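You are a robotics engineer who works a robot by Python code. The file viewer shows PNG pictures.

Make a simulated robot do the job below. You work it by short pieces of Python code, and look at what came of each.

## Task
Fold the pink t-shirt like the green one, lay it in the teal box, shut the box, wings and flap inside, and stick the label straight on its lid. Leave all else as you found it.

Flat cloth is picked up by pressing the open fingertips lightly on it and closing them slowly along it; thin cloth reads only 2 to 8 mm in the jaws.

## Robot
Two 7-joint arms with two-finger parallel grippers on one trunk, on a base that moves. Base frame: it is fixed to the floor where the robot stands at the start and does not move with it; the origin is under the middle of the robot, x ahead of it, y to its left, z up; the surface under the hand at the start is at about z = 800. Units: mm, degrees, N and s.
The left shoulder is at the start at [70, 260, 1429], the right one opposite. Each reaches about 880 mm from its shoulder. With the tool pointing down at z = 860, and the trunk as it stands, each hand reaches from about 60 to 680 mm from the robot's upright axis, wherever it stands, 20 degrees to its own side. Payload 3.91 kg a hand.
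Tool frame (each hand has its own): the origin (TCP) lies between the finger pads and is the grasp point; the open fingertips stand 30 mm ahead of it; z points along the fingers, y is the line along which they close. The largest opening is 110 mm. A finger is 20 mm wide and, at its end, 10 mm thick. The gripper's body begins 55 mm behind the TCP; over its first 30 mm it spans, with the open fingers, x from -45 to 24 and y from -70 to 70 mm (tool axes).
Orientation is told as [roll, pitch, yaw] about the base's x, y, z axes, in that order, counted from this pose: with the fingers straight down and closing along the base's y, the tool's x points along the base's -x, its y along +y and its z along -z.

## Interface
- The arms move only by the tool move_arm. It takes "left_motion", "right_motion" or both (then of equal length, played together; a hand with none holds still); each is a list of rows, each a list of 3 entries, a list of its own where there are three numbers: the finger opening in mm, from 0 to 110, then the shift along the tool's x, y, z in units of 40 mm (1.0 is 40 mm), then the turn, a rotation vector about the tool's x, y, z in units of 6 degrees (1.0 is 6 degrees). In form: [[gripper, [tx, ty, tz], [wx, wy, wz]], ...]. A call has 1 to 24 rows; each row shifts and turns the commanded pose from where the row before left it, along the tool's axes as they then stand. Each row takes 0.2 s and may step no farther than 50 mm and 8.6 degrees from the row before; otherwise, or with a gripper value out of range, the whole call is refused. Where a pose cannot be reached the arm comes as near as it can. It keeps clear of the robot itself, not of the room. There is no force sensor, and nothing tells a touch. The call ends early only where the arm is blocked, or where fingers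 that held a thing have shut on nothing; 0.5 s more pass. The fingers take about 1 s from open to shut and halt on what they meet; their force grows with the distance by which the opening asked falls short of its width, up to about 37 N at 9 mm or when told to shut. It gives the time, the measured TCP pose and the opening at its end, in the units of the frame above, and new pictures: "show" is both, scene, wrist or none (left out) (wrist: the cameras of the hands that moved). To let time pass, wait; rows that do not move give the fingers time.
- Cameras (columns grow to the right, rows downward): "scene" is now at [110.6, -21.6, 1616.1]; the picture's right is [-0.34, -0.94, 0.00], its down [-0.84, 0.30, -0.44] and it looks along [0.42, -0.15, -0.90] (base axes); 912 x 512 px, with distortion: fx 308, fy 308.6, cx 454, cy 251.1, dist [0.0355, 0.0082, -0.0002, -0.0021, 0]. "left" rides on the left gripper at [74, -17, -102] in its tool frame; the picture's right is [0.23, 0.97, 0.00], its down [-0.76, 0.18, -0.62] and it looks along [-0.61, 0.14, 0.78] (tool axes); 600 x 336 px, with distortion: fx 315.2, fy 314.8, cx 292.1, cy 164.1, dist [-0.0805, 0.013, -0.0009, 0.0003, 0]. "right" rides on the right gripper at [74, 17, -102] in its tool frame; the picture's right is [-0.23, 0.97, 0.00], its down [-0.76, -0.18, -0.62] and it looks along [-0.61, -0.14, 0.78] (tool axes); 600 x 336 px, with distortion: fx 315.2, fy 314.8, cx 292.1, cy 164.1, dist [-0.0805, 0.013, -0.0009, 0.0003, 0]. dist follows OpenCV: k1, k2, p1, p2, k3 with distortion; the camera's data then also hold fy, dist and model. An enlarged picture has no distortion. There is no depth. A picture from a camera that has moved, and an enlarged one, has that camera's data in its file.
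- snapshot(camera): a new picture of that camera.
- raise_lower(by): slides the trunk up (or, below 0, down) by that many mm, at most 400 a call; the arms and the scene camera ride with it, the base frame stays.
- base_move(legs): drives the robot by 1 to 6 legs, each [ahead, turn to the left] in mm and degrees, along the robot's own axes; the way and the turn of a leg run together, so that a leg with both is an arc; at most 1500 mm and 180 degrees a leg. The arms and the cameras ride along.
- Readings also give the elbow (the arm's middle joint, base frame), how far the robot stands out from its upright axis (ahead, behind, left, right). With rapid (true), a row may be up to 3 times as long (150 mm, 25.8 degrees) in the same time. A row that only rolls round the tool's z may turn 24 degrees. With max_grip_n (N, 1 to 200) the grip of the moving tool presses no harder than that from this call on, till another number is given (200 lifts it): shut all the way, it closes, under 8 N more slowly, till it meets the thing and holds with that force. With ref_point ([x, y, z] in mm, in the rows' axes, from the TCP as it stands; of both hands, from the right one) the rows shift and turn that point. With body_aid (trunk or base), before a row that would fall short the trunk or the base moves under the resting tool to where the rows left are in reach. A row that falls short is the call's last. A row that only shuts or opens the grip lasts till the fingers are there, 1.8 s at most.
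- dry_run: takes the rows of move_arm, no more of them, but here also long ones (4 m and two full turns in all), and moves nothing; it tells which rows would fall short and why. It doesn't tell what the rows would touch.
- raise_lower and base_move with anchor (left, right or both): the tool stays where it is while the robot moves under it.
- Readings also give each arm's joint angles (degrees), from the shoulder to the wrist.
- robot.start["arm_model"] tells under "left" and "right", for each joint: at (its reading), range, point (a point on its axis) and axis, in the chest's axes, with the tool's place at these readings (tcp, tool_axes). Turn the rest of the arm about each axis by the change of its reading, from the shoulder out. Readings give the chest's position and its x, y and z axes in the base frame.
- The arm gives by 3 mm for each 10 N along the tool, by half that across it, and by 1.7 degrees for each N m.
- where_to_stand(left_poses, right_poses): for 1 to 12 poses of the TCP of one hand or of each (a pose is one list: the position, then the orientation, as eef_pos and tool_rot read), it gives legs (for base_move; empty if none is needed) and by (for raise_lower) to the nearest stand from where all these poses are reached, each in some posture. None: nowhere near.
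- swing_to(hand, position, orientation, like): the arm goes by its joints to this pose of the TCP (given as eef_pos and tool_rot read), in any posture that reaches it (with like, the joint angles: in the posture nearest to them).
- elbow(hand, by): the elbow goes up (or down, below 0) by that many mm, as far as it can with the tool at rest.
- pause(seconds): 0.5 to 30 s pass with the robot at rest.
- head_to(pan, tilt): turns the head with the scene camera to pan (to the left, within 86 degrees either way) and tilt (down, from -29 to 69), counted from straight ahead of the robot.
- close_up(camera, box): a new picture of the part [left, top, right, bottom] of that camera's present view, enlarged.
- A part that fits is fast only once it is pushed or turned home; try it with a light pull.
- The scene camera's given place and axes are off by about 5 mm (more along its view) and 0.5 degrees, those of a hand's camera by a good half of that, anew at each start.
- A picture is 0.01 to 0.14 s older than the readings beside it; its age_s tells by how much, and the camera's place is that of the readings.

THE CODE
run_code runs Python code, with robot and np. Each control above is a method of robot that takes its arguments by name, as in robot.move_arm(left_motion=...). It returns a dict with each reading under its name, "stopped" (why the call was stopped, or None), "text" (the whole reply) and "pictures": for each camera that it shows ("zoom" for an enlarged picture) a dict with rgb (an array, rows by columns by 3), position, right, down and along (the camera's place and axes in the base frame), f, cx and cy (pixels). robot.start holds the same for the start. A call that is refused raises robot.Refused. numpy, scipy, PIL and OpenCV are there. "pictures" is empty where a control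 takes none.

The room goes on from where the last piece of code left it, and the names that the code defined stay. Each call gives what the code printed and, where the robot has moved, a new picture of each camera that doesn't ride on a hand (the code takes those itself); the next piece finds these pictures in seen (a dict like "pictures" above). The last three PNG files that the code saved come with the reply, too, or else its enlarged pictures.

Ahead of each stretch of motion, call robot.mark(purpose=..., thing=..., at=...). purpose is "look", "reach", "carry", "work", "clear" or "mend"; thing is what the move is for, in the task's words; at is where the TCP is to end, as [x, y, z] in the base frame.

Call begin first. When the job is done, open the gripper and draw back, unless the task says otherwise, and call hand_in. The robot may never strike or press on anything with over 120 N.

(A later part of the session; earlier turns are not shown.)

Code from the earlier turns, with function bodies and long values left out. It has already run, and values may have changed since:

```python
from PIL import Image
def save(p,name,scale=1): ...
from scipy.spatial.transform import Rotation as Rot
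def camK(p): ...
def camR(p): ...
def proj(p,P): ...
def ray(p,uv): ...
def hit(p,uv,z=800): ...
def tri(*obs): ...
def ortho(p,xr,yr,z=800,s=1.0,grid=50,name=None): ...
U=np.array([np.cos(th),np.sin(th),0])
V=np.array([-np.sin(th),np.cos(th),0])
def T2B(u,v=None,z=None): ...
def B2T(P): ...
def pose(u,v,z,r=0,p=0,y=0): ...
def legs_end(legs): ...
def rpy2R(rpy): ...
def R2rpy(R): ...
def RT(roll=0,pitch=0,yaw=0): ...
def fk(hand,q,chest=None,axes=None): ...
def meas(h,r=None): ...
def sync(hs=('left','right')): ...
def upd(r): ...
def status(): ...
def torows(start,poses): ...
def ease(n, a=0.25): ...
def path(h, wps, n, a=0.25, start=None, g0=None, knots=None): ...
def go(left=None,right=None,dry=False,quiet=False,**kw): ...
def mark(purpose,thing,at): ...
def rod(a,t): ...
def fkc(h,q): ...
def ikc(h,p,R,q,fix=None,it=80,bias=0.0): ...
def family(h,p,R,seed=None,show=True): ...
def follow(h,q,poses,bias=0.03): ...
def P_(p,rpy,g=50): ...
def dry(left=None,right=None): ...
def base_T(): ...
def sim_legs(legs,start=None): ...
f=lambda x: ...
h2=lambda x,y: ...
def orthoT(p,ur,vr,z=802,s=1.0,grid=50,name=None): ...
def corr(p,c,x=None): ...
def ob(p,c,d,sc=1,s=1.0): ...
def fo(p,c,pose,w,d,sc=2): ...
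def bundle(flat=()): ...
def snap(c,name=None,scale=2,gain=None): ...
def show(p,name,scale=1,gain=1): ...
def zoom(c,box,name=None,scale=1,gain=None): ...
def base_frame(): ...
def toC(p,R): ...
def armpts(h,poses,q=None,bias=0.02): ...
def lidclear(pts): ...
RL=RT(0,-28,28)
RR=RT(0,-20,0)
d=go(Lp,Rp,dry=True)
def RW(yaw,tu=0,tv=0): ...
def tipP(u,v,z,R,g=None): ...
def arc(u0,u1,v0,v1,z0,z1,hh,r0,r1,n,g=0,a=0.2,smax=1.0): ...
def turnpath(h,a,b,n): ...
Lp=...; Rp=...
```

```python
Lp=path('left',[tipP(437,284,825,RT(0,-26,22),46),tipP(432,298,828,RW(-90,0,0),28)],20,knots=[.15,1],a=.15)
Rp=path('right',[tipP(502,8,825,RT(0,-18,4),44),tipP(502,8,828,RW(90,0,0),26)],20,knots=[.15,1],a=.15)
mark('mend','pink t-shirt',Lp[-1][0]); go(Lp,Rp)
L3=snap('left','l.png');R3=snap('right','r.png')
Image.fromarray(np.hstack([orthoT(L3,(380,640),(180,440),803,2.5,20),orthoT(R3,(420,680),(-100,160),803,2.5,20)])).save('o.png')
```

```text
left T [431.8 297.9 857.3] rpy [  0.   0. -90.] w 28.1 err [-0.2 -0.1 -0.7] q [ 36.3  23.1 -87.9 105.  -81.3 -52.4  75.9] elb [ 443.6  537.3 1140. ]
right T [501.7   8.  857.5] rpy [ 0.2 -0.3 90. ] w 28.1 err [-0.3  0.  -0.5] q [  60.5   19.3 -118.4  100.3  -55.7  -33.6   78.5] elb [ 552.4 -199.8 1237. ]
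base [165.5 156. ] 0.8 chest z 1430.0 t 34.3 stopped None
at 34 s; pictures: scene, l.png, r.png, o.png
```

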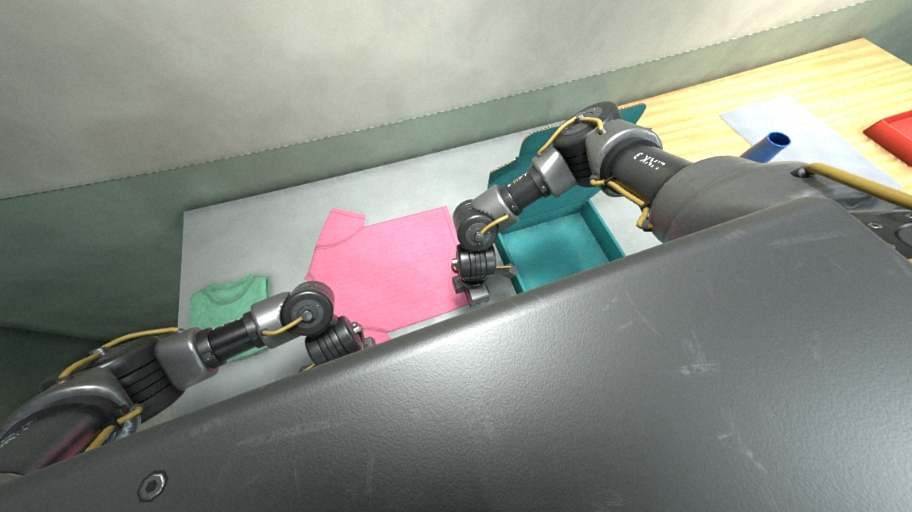

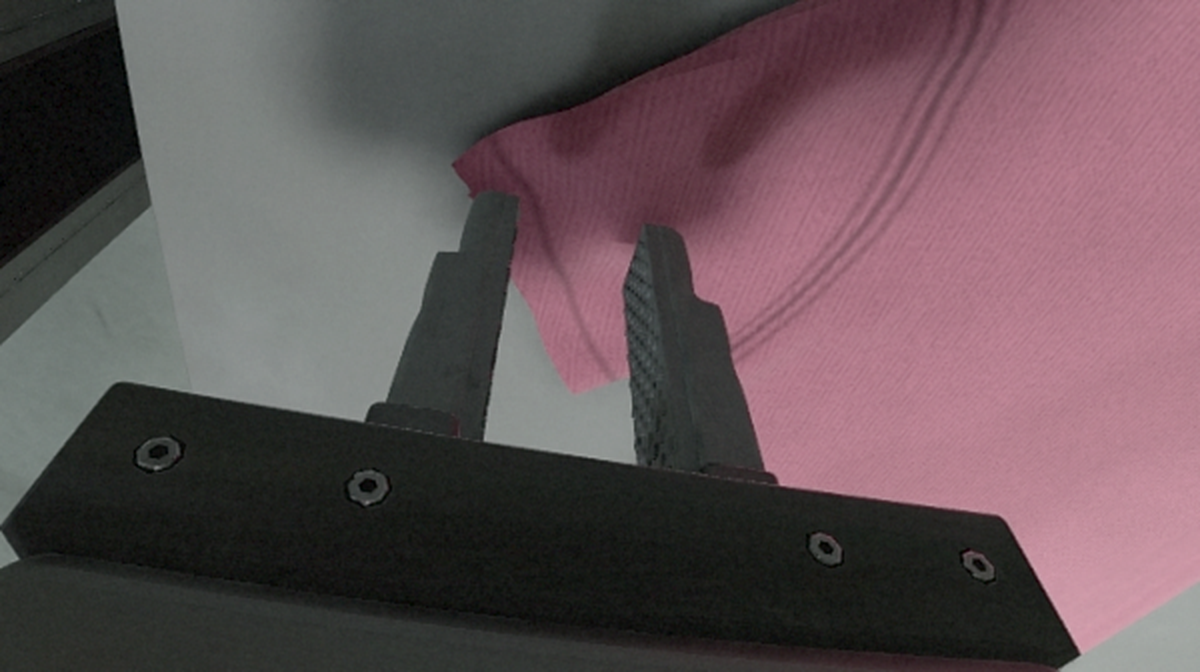

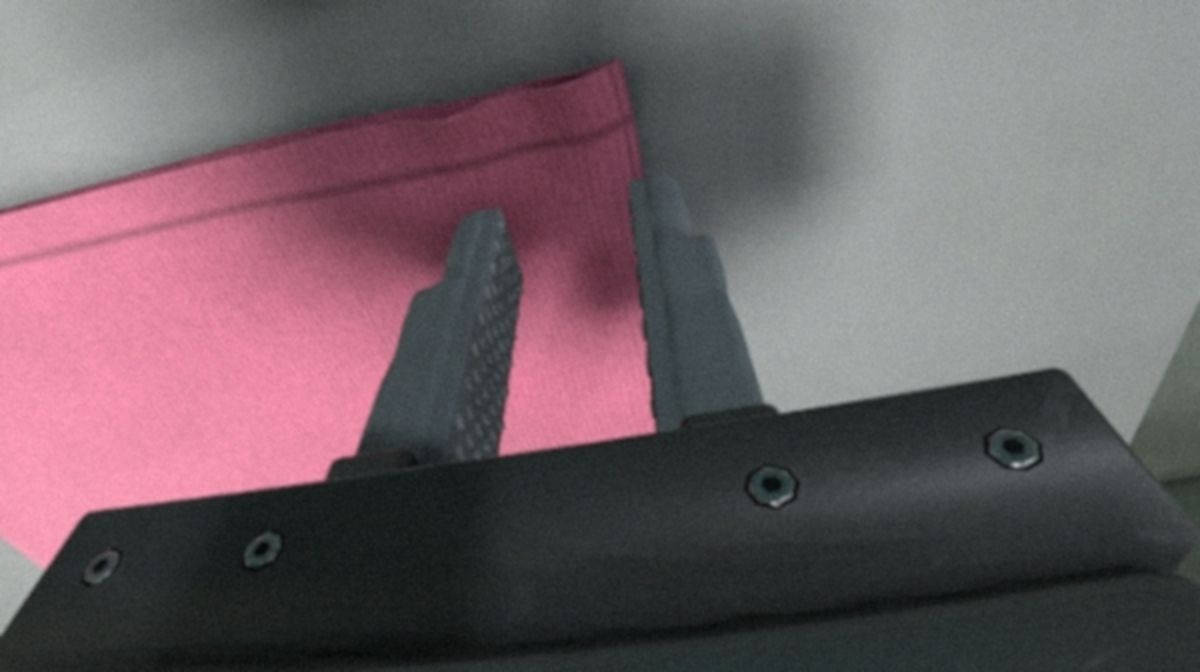

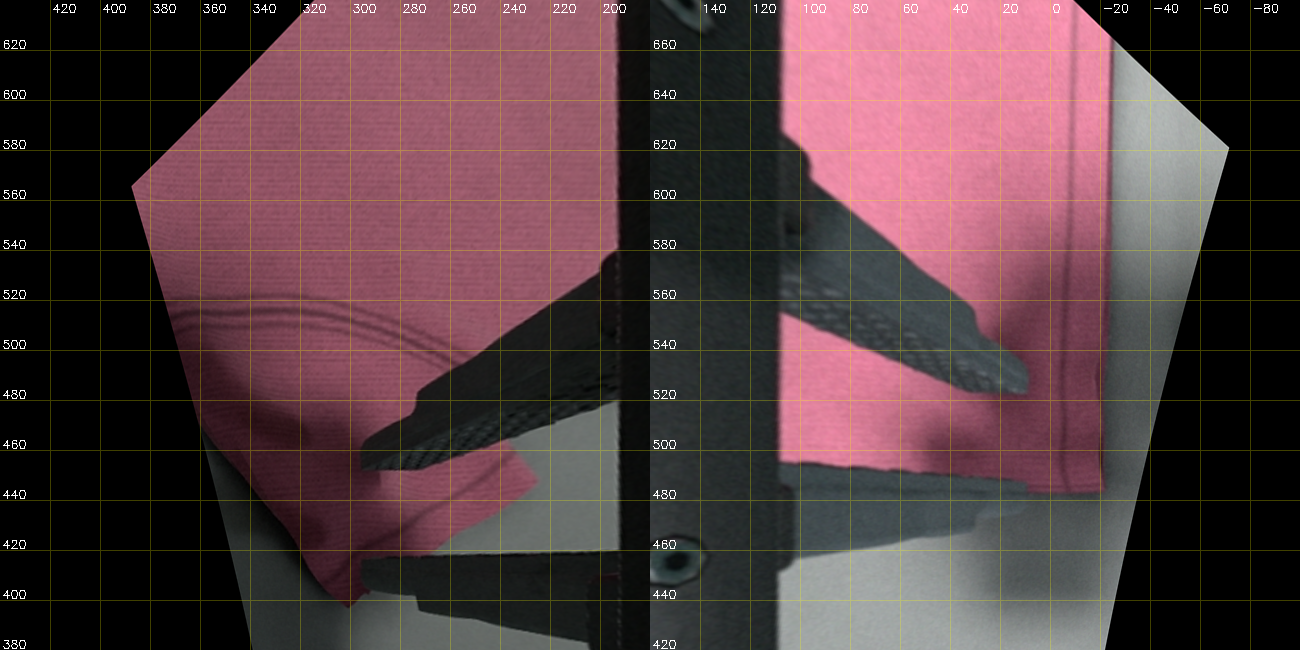

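```python
RL=RW(-90);RR=RW(90)
Lp=path('left',[tipP(428,293,810,RL,28),tipP(428,293,799.5,RL,28)],6,knots=[.6,1]); Rp=path('right',[tipP(505,5,810,RR,28),tipP(505,5,799.5,RR,28)],6,knots=[.6,1])
Lp+=[Lp[-1]];Rp+=[Rp[-1]]
Lp+=path('left',[tipP(440,293,799.5,RL,0)],7,a=0,start=Lp[-1][:2],g0=28); Rp+=path('right',[tipP(517,5,799.5,RR,0)],7,a=0,start=Rp[-1][:2],g0=28)
mark('reach','pink t-shirt',Lp[-1][0]); go(Lp+[Lp[-1]],Rp+[Rp[-1]])
L3=snap('left','l.png');R3=snap('right','r.png')
```

```text
left T [438.  291.9 832.8] rpy [ -0.2  -0.2 -90.3] w 1.9 err [-2.  -1.1  3.3] q [ 40.3  22.  -96.4  99.8 -69.2 -49.   69.8] elb [ 461.   531.6 1150. ]
right T [514.4   5.9 832.2] rpy [-0.1 -0.1 90.1] w 3.7 err [-2.6  0.9  2.7] q [  58.8   18.6 -118.8   93.7  -51.9  -31.7   72.5] elb [ 546.5 -195.8 1225. ]
base [165.5 156. ] 0.8 chest z 1428.5 t 37.5 stopped None
at 38 s; pictures: scene, l.png, r.png
```

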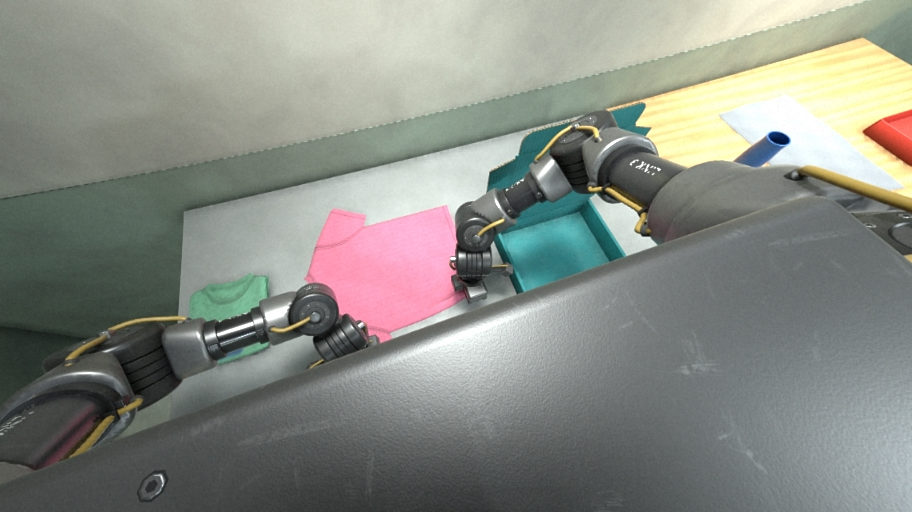

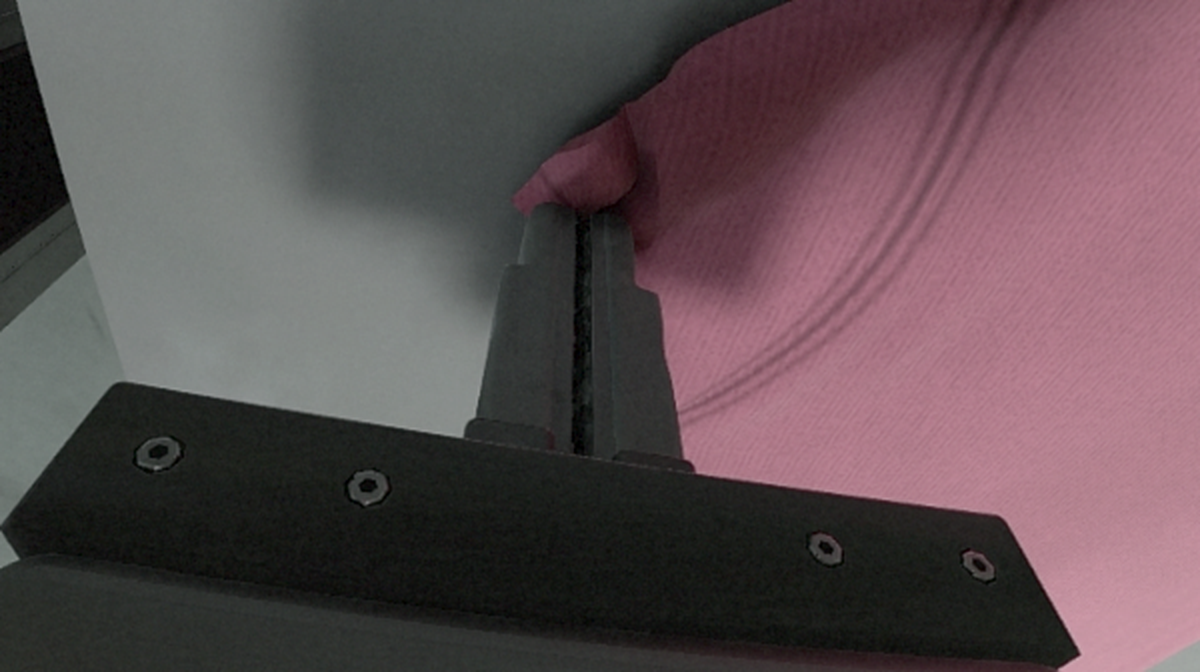

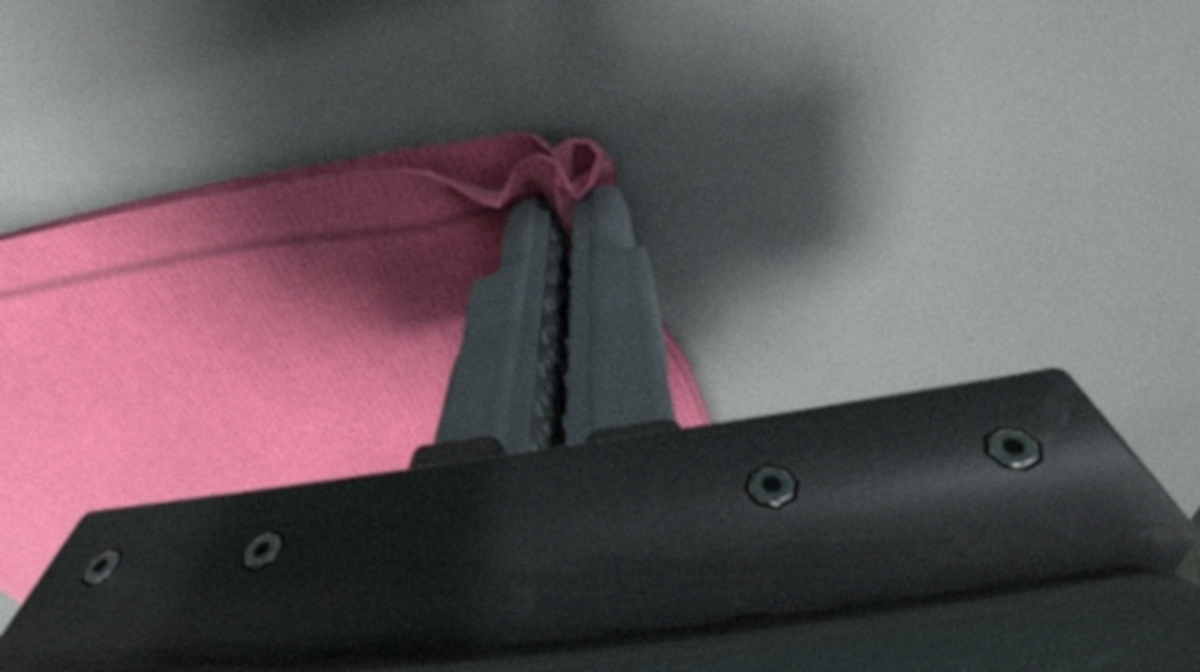

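```python
LA=arc(440,660,293,295,801,813,92,(-90,0,0),(-90,10,0),20); RA=arc(517,583,5,7,801,812,30,(90,0,0),(90,0,12),20)
d=go(LA,RA,dry=True); print([lidclear(p) for q,e,p in armpts('right',RA)])
if 'every row' in d['text']:
    mark('work','pink t-shirt',LA[-1][0]); go(LA[:8],RA[:8])
    L3=snap('left','l.png');R3=snap('right','r.png')
```

```text
DRY {'left': (np.float64(19.1), np.float64(0.6)), 'right': (np.float64(6.4), np.float64(0.7))} every row is in reach
[47, 48, 47, 45, 43, 41, 38, 35, 32, 30, 28, 27, 27, 26, 27, 28, 29, 31, 32, 33]
left T [515.2 293.6 922.3] rpy [ -3.9   0.  -90. ] w 1.9 err [-0.1 -0.   0.5] q [  65.2   18.9 -109.2  105.5  -69.9  -25.9   84.5] elb [ 558.3  514.5 1265. ]
right T [538.6   8.1 864.1] rpy [-0.2  4.6 90.1] w 3.3 err [-0.4  0.   0.2] q [  63.1   15.4 -117.3   94.3  -61.9  -29.3   80. ] elb [ 565.7 -174.6 1248. ]
base [165.5 156. ] 0.8 chest z 1428.9 t 39.9 stopped None
at 40 s; pictures: scene, l.png, r.png
```

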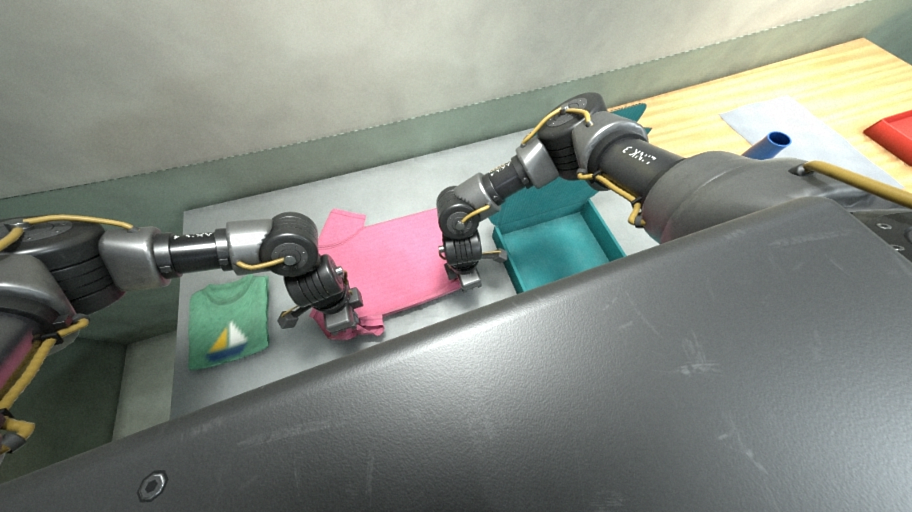

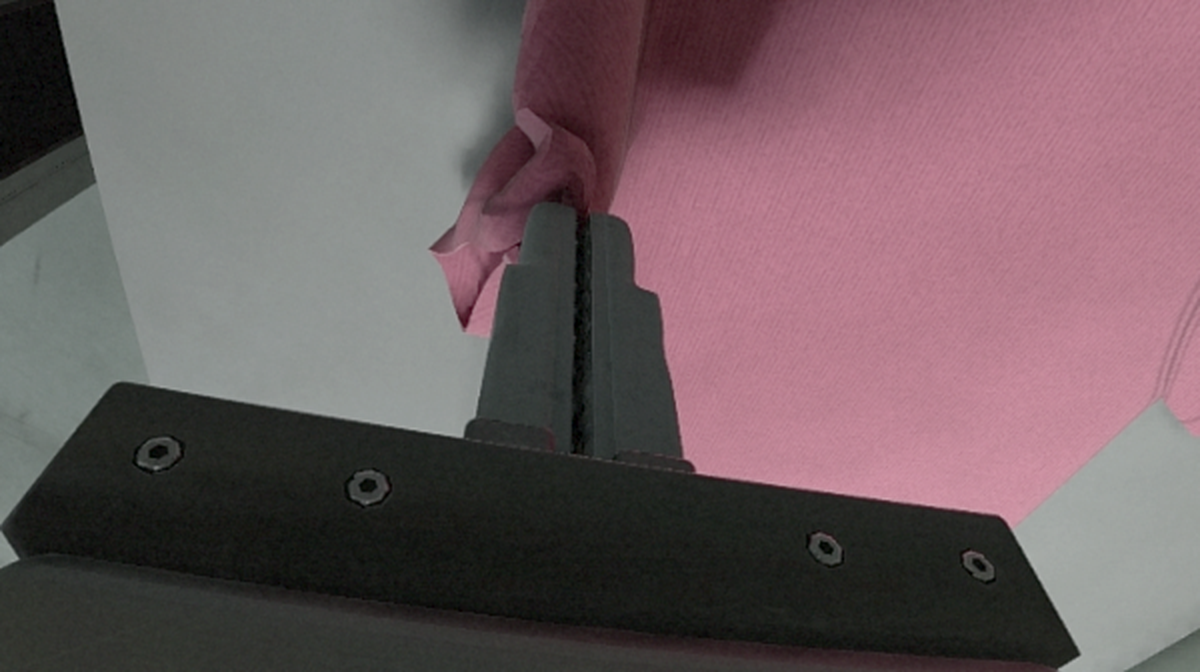

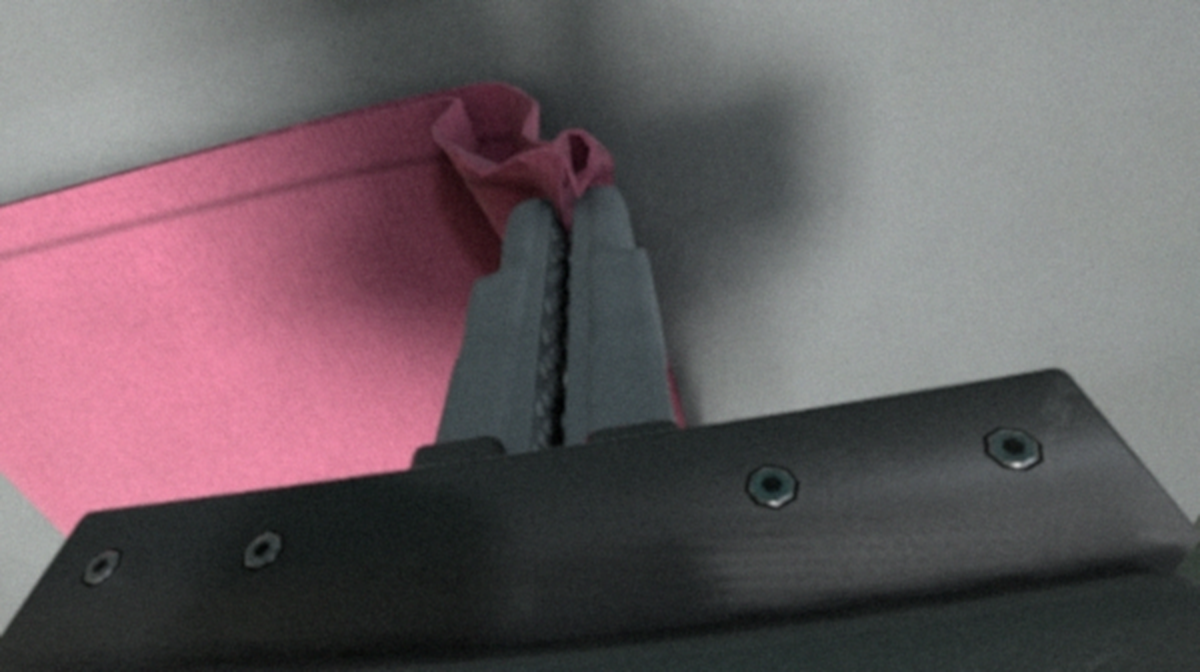

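```python
go(LA[8:],RA[8:])
L3=snap('left','l.png');R3=snap('right','r.png')
ZC=zoom('scene',[270,180,520,370]); orthoT(ZC,(480,920),(-80,480),806,2,20,'o.png');
```

```text
left T [665.2 294.5 843.6] rpy [ -9.6   0.1 -89.9] w 1.9 err [ 0.  -0.5  0. ] q [  62.5    3.7 -111.6   46.6  -61.6    1.5   46.1] elb [ 562.   415.3 1244. ]
right T [582.5  13.2 843.2] rpy [ 0.2 11.7 90.1] w 3.3 err [-0.5 -0.  -0.2] q [  62.5    7.6 -118.    77.2  -65.5  -23.3   75.1] elb [ 568.7 -124.  1241. ]
base [165.5 156. ] 0.8 chest z 1428.9 t 43.2 stopped None
at 43 s; pictures: scene, l.png, r.png, o.png
```

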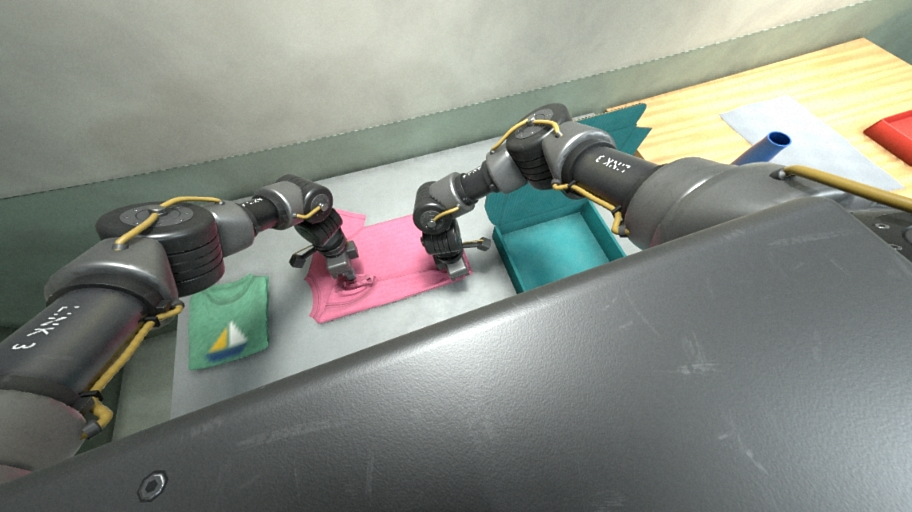

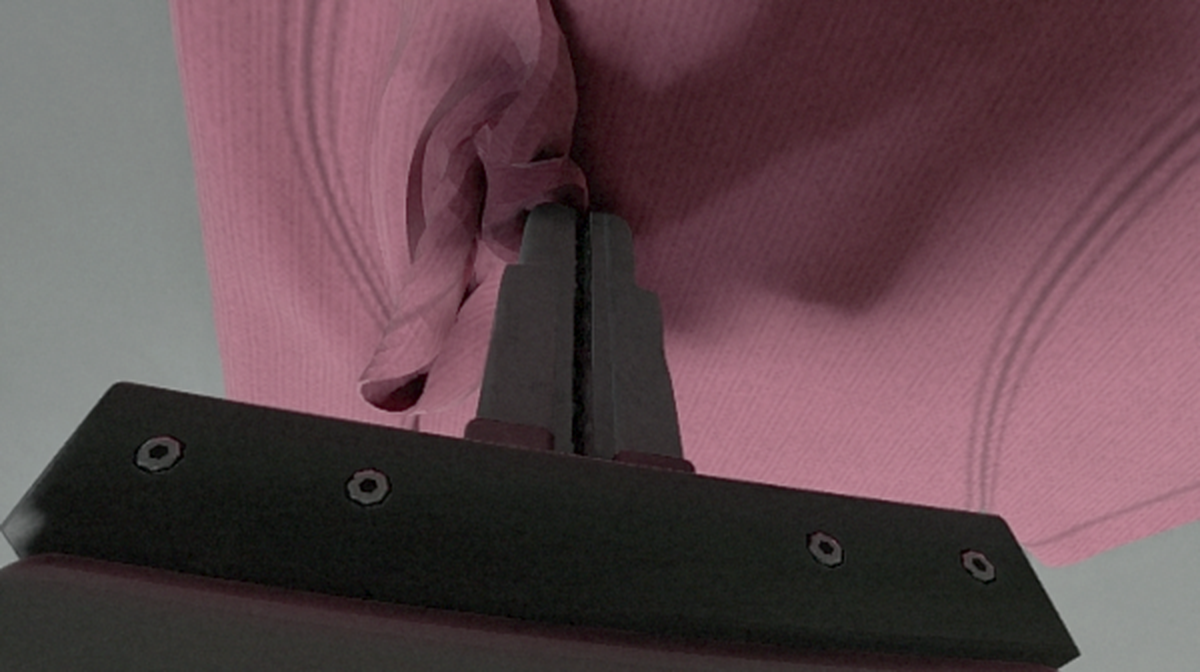

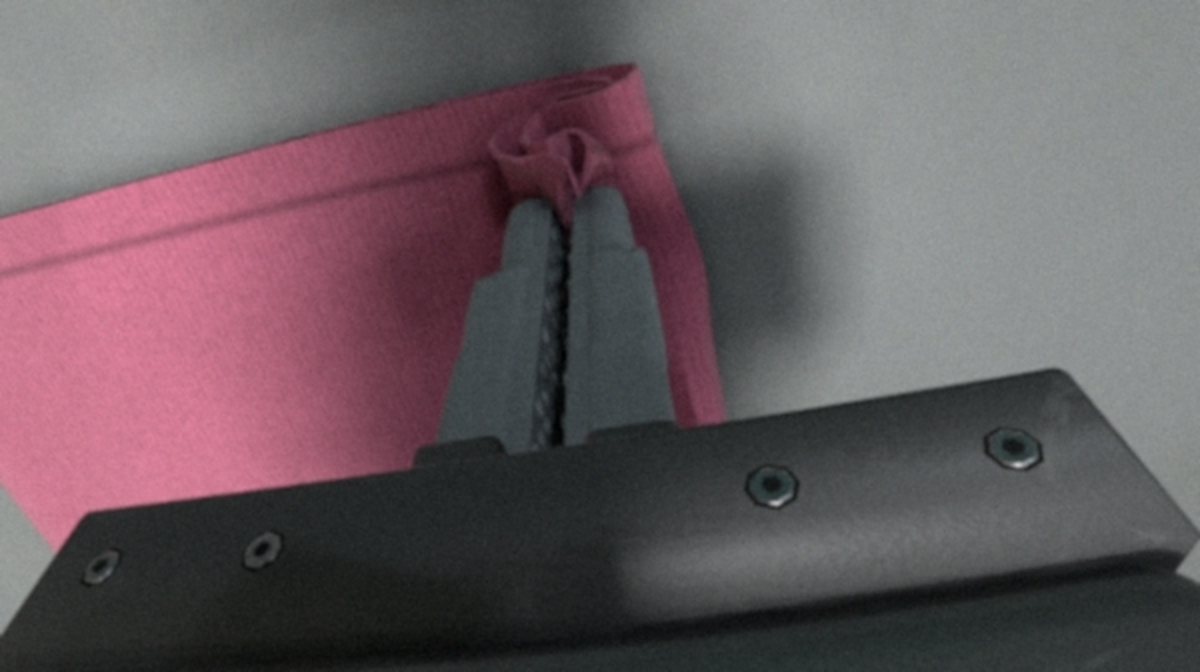

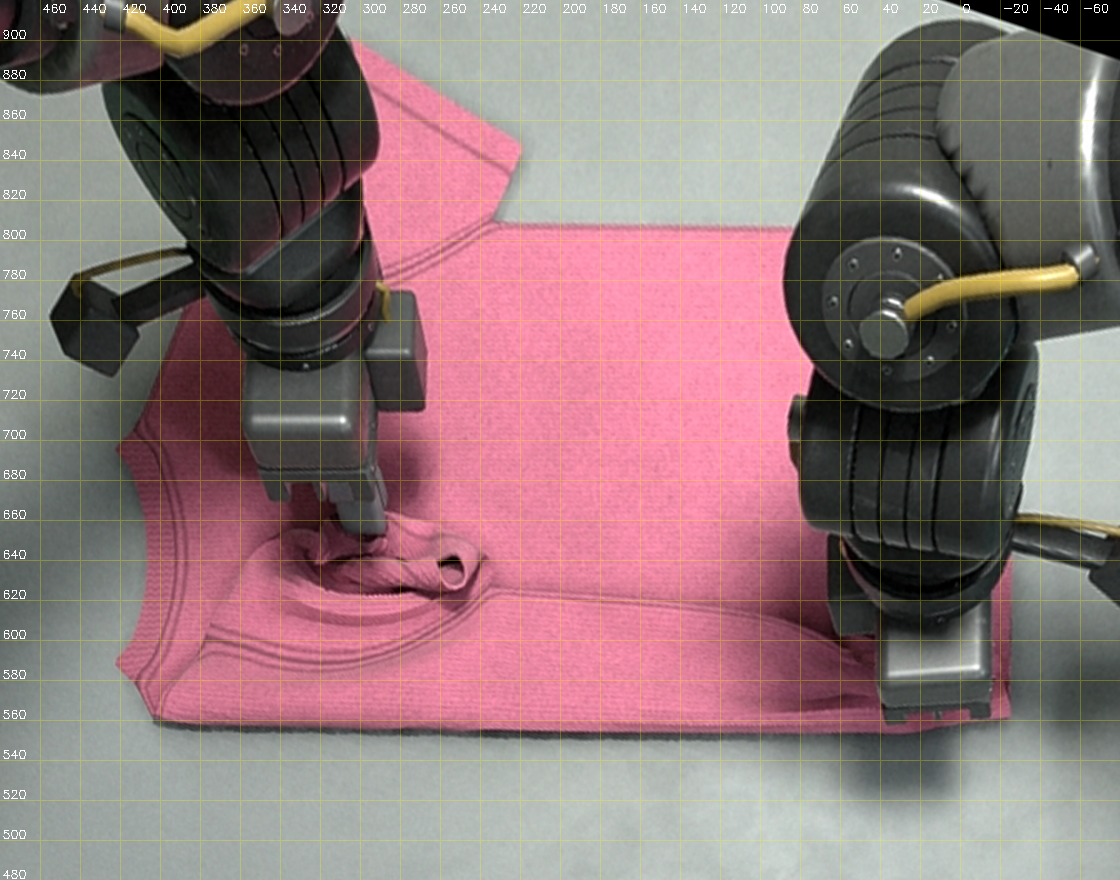

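```python
RL=RW(-90,8,0);RR=RW(90,0,12)
Lp=path('left',[tipP(668,295,812,RL,16),tipP(700,295,811,RW(-90,3,0),18),tipP(706,295,850,RW(-90,0,0),24)],12,knots=[.3,.7,1],a=.1)
Rp=path('right',[tipP(591,7,810,RR,16),tipP(632,9,809,RR,18),tipP(632,14,850,RW(90,-5,12),24)],12,knots=[.3,.7,1],a=.1)
d=go(Lp,Rp,dry=True); print([lidclear(p) for q,e,p in armpts('right',Rp)])
if 'every row' in d['text']:
    mark('clear','pink t-shirt',Lp[-1][0]); go(Lp,Rp)
    L3=snap('left','l.png');R3=snap('right','r.png')
    ZC=zoom('scene',[270,180,520,370]); orthoT(ZC,(480,920),(-80,480),806,2,20,'o.png');
```

```text
DRY {'left': (np.float64(15.3), np.float64(1.1)), 'right': (np.float64(17.1), np.float64(1.5))} every row is in reach
[30, 30, 29, 29, 29, 28, 28, 29, 28, 25, 23, 23]
left T [705.6 294.8 880.3] rpy [  0.    0.2 -89.9] w 22.6 err [-0.4 -0.2  0.3] q [  67.6    7.8 -111.5   57.6  -57.9   -6.6   51.5] elb [ 575.9  442.6 1274. ]
right T [629.2  20.1 883.2] rpy [-4.9 11.9 89. ] w 22.6 err [-0.2 -0.2  0.3] q [  67.7    7.1 -116.8   78.3  -67.6  -23.7   76.8] elb [ 584.3 -119.9 1273. ]
base [165.5 156. ] 0.8 chest z 1428.9 t 46.1 stopped None
at 46 s; pictures: scene, l.png, r.png, o.png
```

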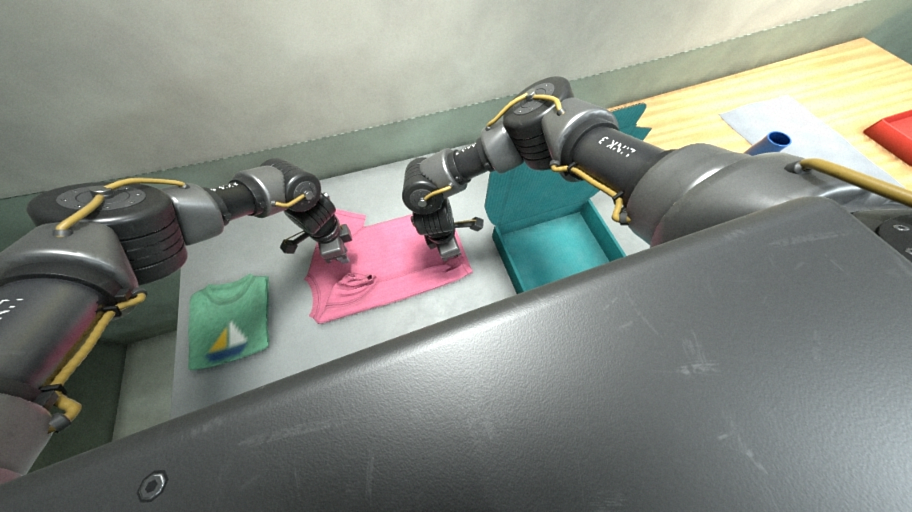

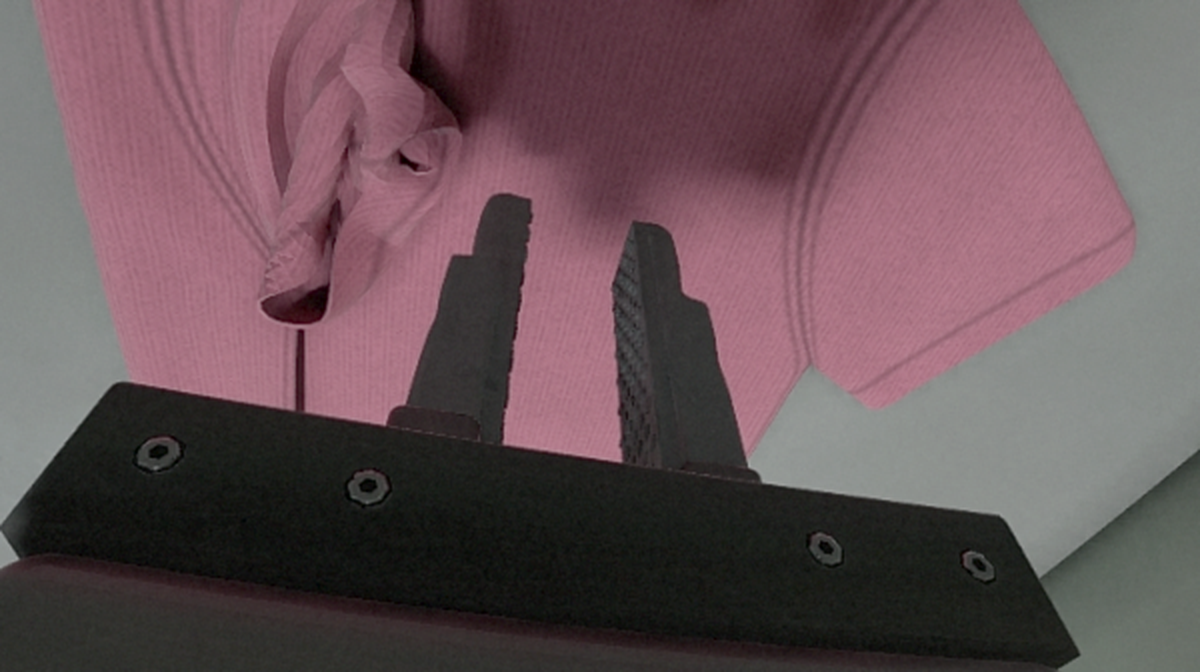

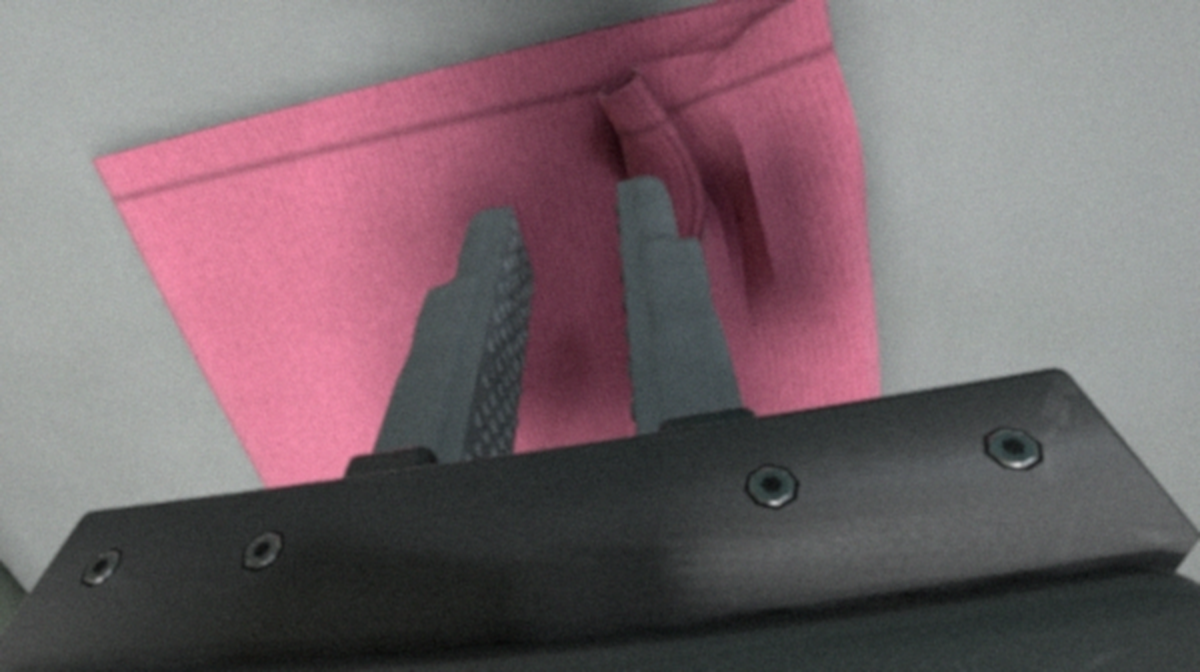

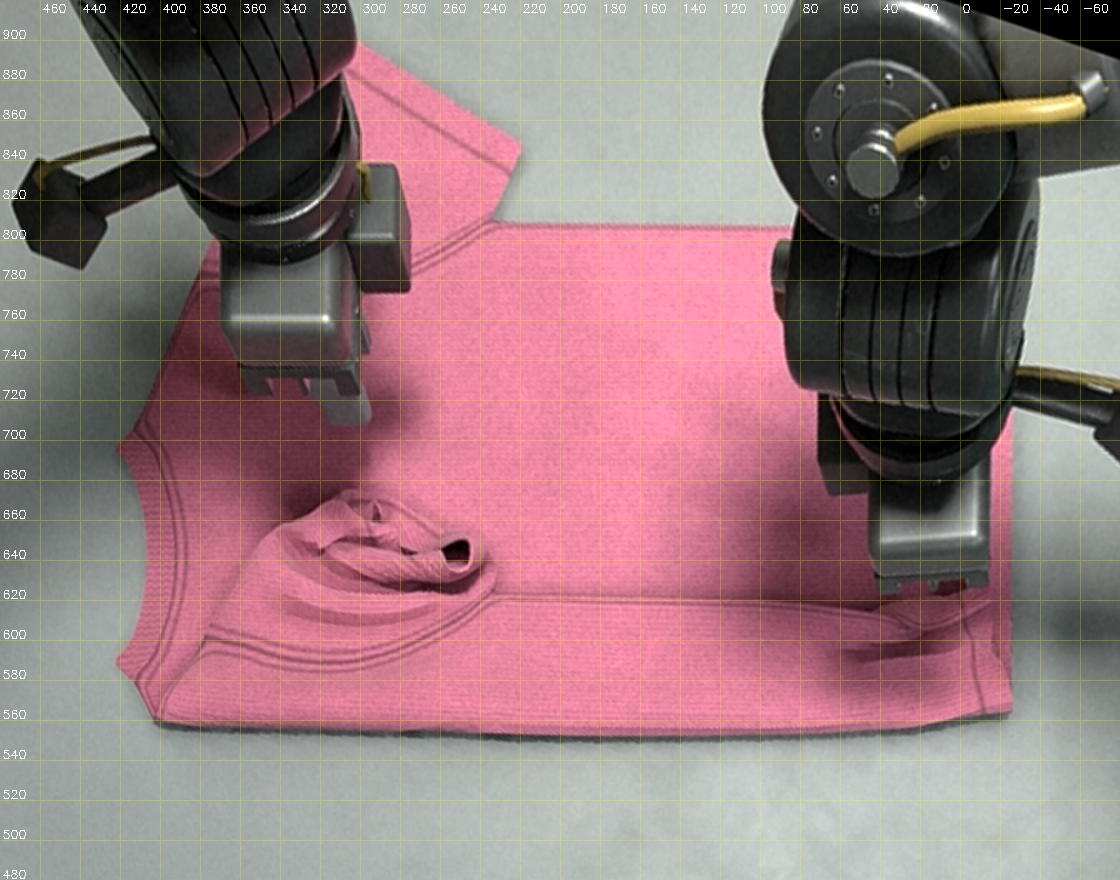

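```python
def o2px(p,u,v,z=806): return proj(p,T2B(u,v,z))
for a,b in [((644,252),(297,304)),((664,292),(412,158)),((622,234),(300,332))]:
    X,e=tri((ZC,o2px(ZC,*a)),(L3,h2(*b))); print(B2T(X),e)
Z4=zoom('scene',[315,255,395,315],'z.png'); Z5=zoom('left',[90,0,290,180],'zl.png',1.5)
```

```text
[631.2 247.5 834.5] [0.4, 0.4]
[659.2 290.9 814.4] [0.9, 0.9]
[621.8 228.4 820. ] [6.7, 6.7]
at 46 s; pictures: z.png, zl.png
```

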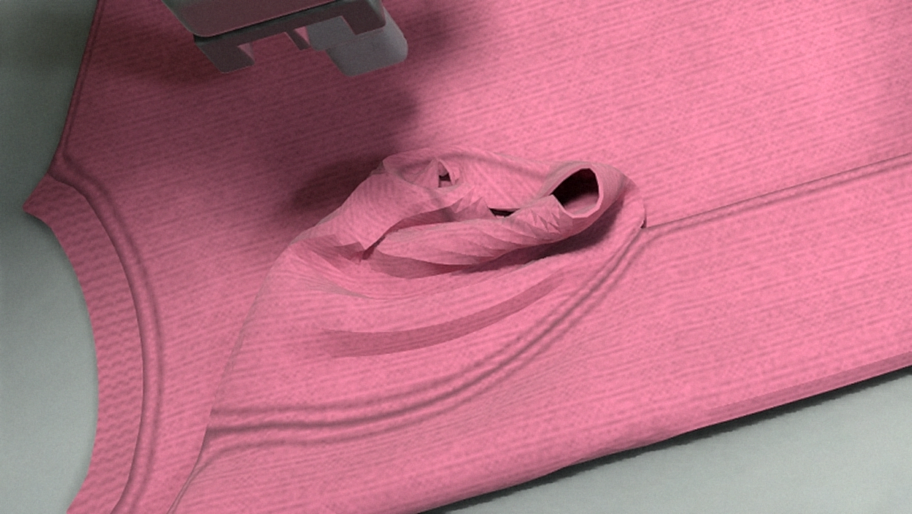

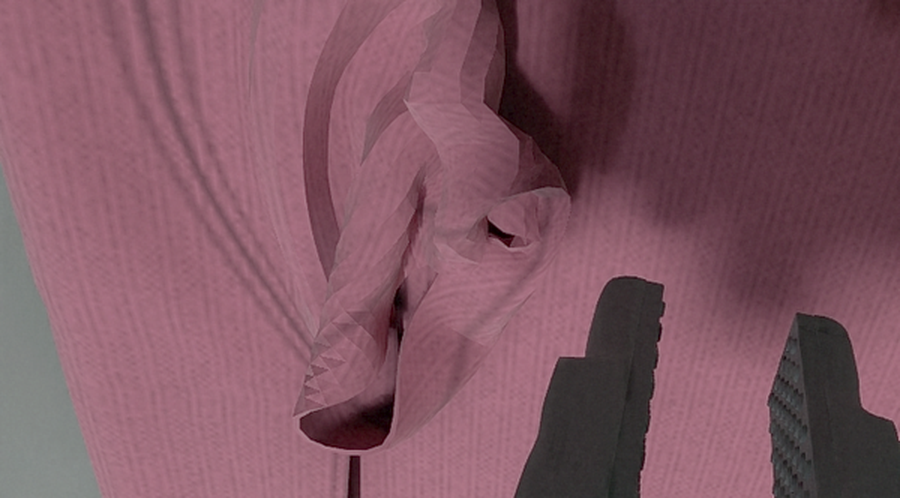

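```python
RL=RW(-90,0,0)
Lp=path('left',[tipP(630,280,852,RL,10),tipP(600,277,830,RL,4),tipP(608,277,812,RL,4)],8,a=.15)
Lp+=path('left',[tipP(705,283,811,RL,4),tipP(725,285,850,RL,28)],13,a=.1,start=Lp[-1][:2],g0=4,knots=[.75,1])
d=go(Lp,dry=True)
if 'every row' in d['text']:
    mark('work','pink t-shirt',Lp[-1][0]); go(Lp)
    L3=snap('left','l.png')
    ZC=zoom('scene',[270,180,520,370]); orthoT(ZC,(480,920),(-80,480),806,2,20,'o.png');
```

```text
DRY {'left': (np.float64(21.9), np.float64(0.0))} every row is in reach
left T [725.5 285.1 880.6] rpy [  0.   0. -90.] w 27.8 err [0.5 0.1 0.6] q [  66.9    4.  -110.5   48.4  -58.6   -3.5   46.8] elb [ 576.   417.1 1271. ]
right T [629.4  20.  882.9] rpy [-4.9 11.9 89. ] w 22.6 err [-0.1 -0.2  0. ] q [  67.7    7.1 -116.9   78.2  -67.6  -23.8   76.7] elb [ 584.3 -119.9 1273. ]
base [165.5 156. ] 0.8 chest z 1429.2 t 50.8 stopped None
at 51 s; pictures: scene, l.png, o.png
```

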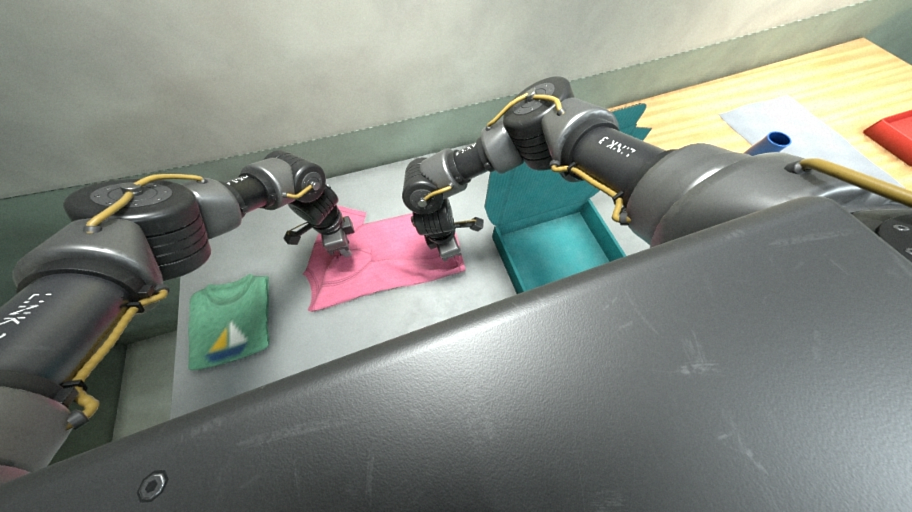

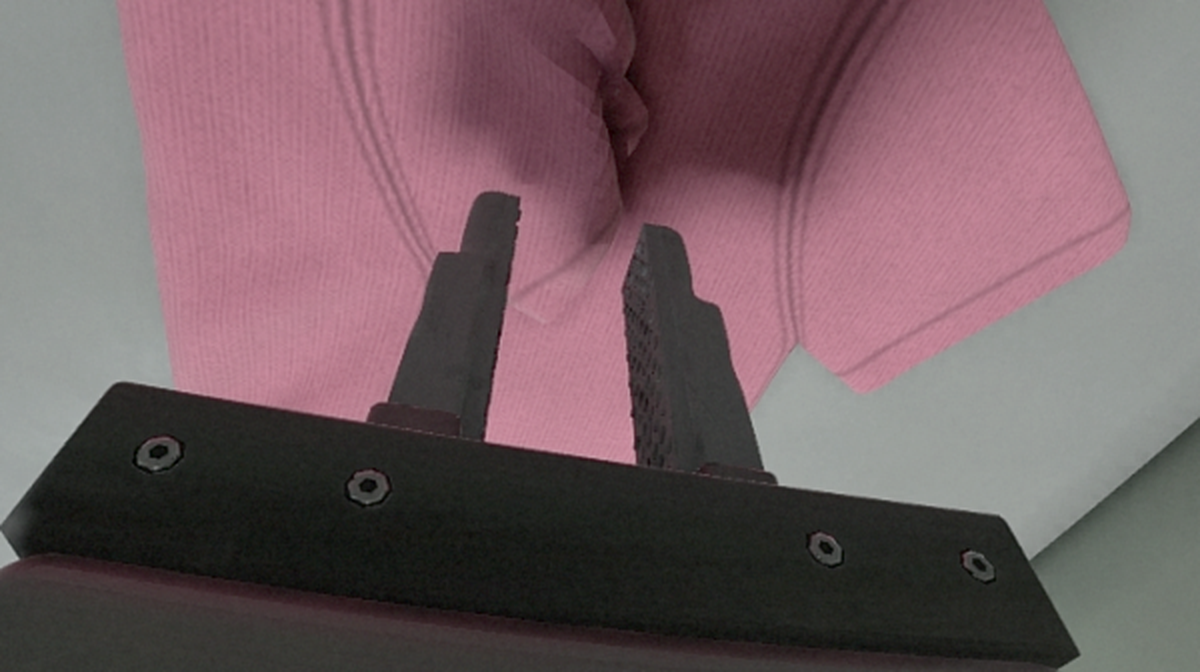

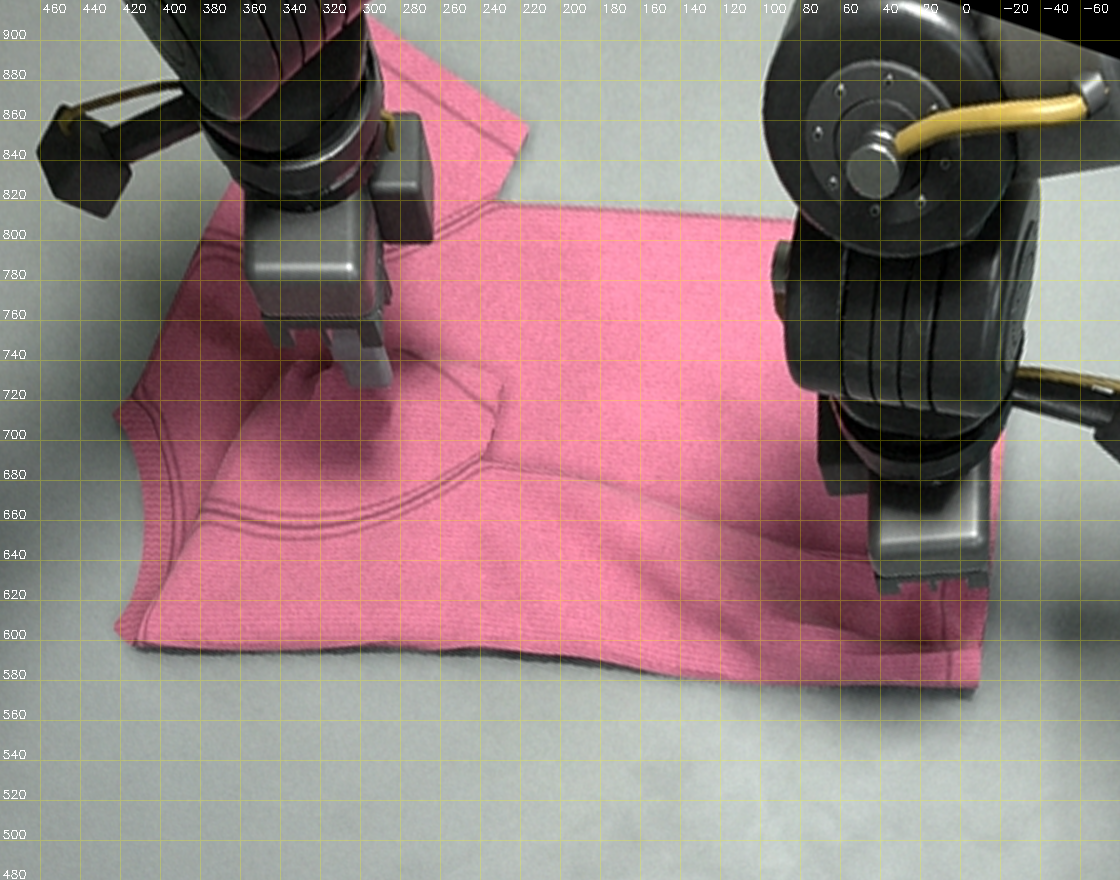

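```python
R3=snap('right','r.png'); Z4=zoom('scene',[290,230,490,330],'z.png')
for a,b in [((690,238),(437,268)),((722,229),(548,325))]:
    X,e=tri((ZC,o2px(ZC,*a)),(L3,h2(*b))); print(B2T(X),e)
```

```text
[688.8 238.7 806. ] [1.3, 1.3]
[725.9 227.6 806.5] [3.9, 3.9]
at 51 s; pictures: r.png, z.png
```

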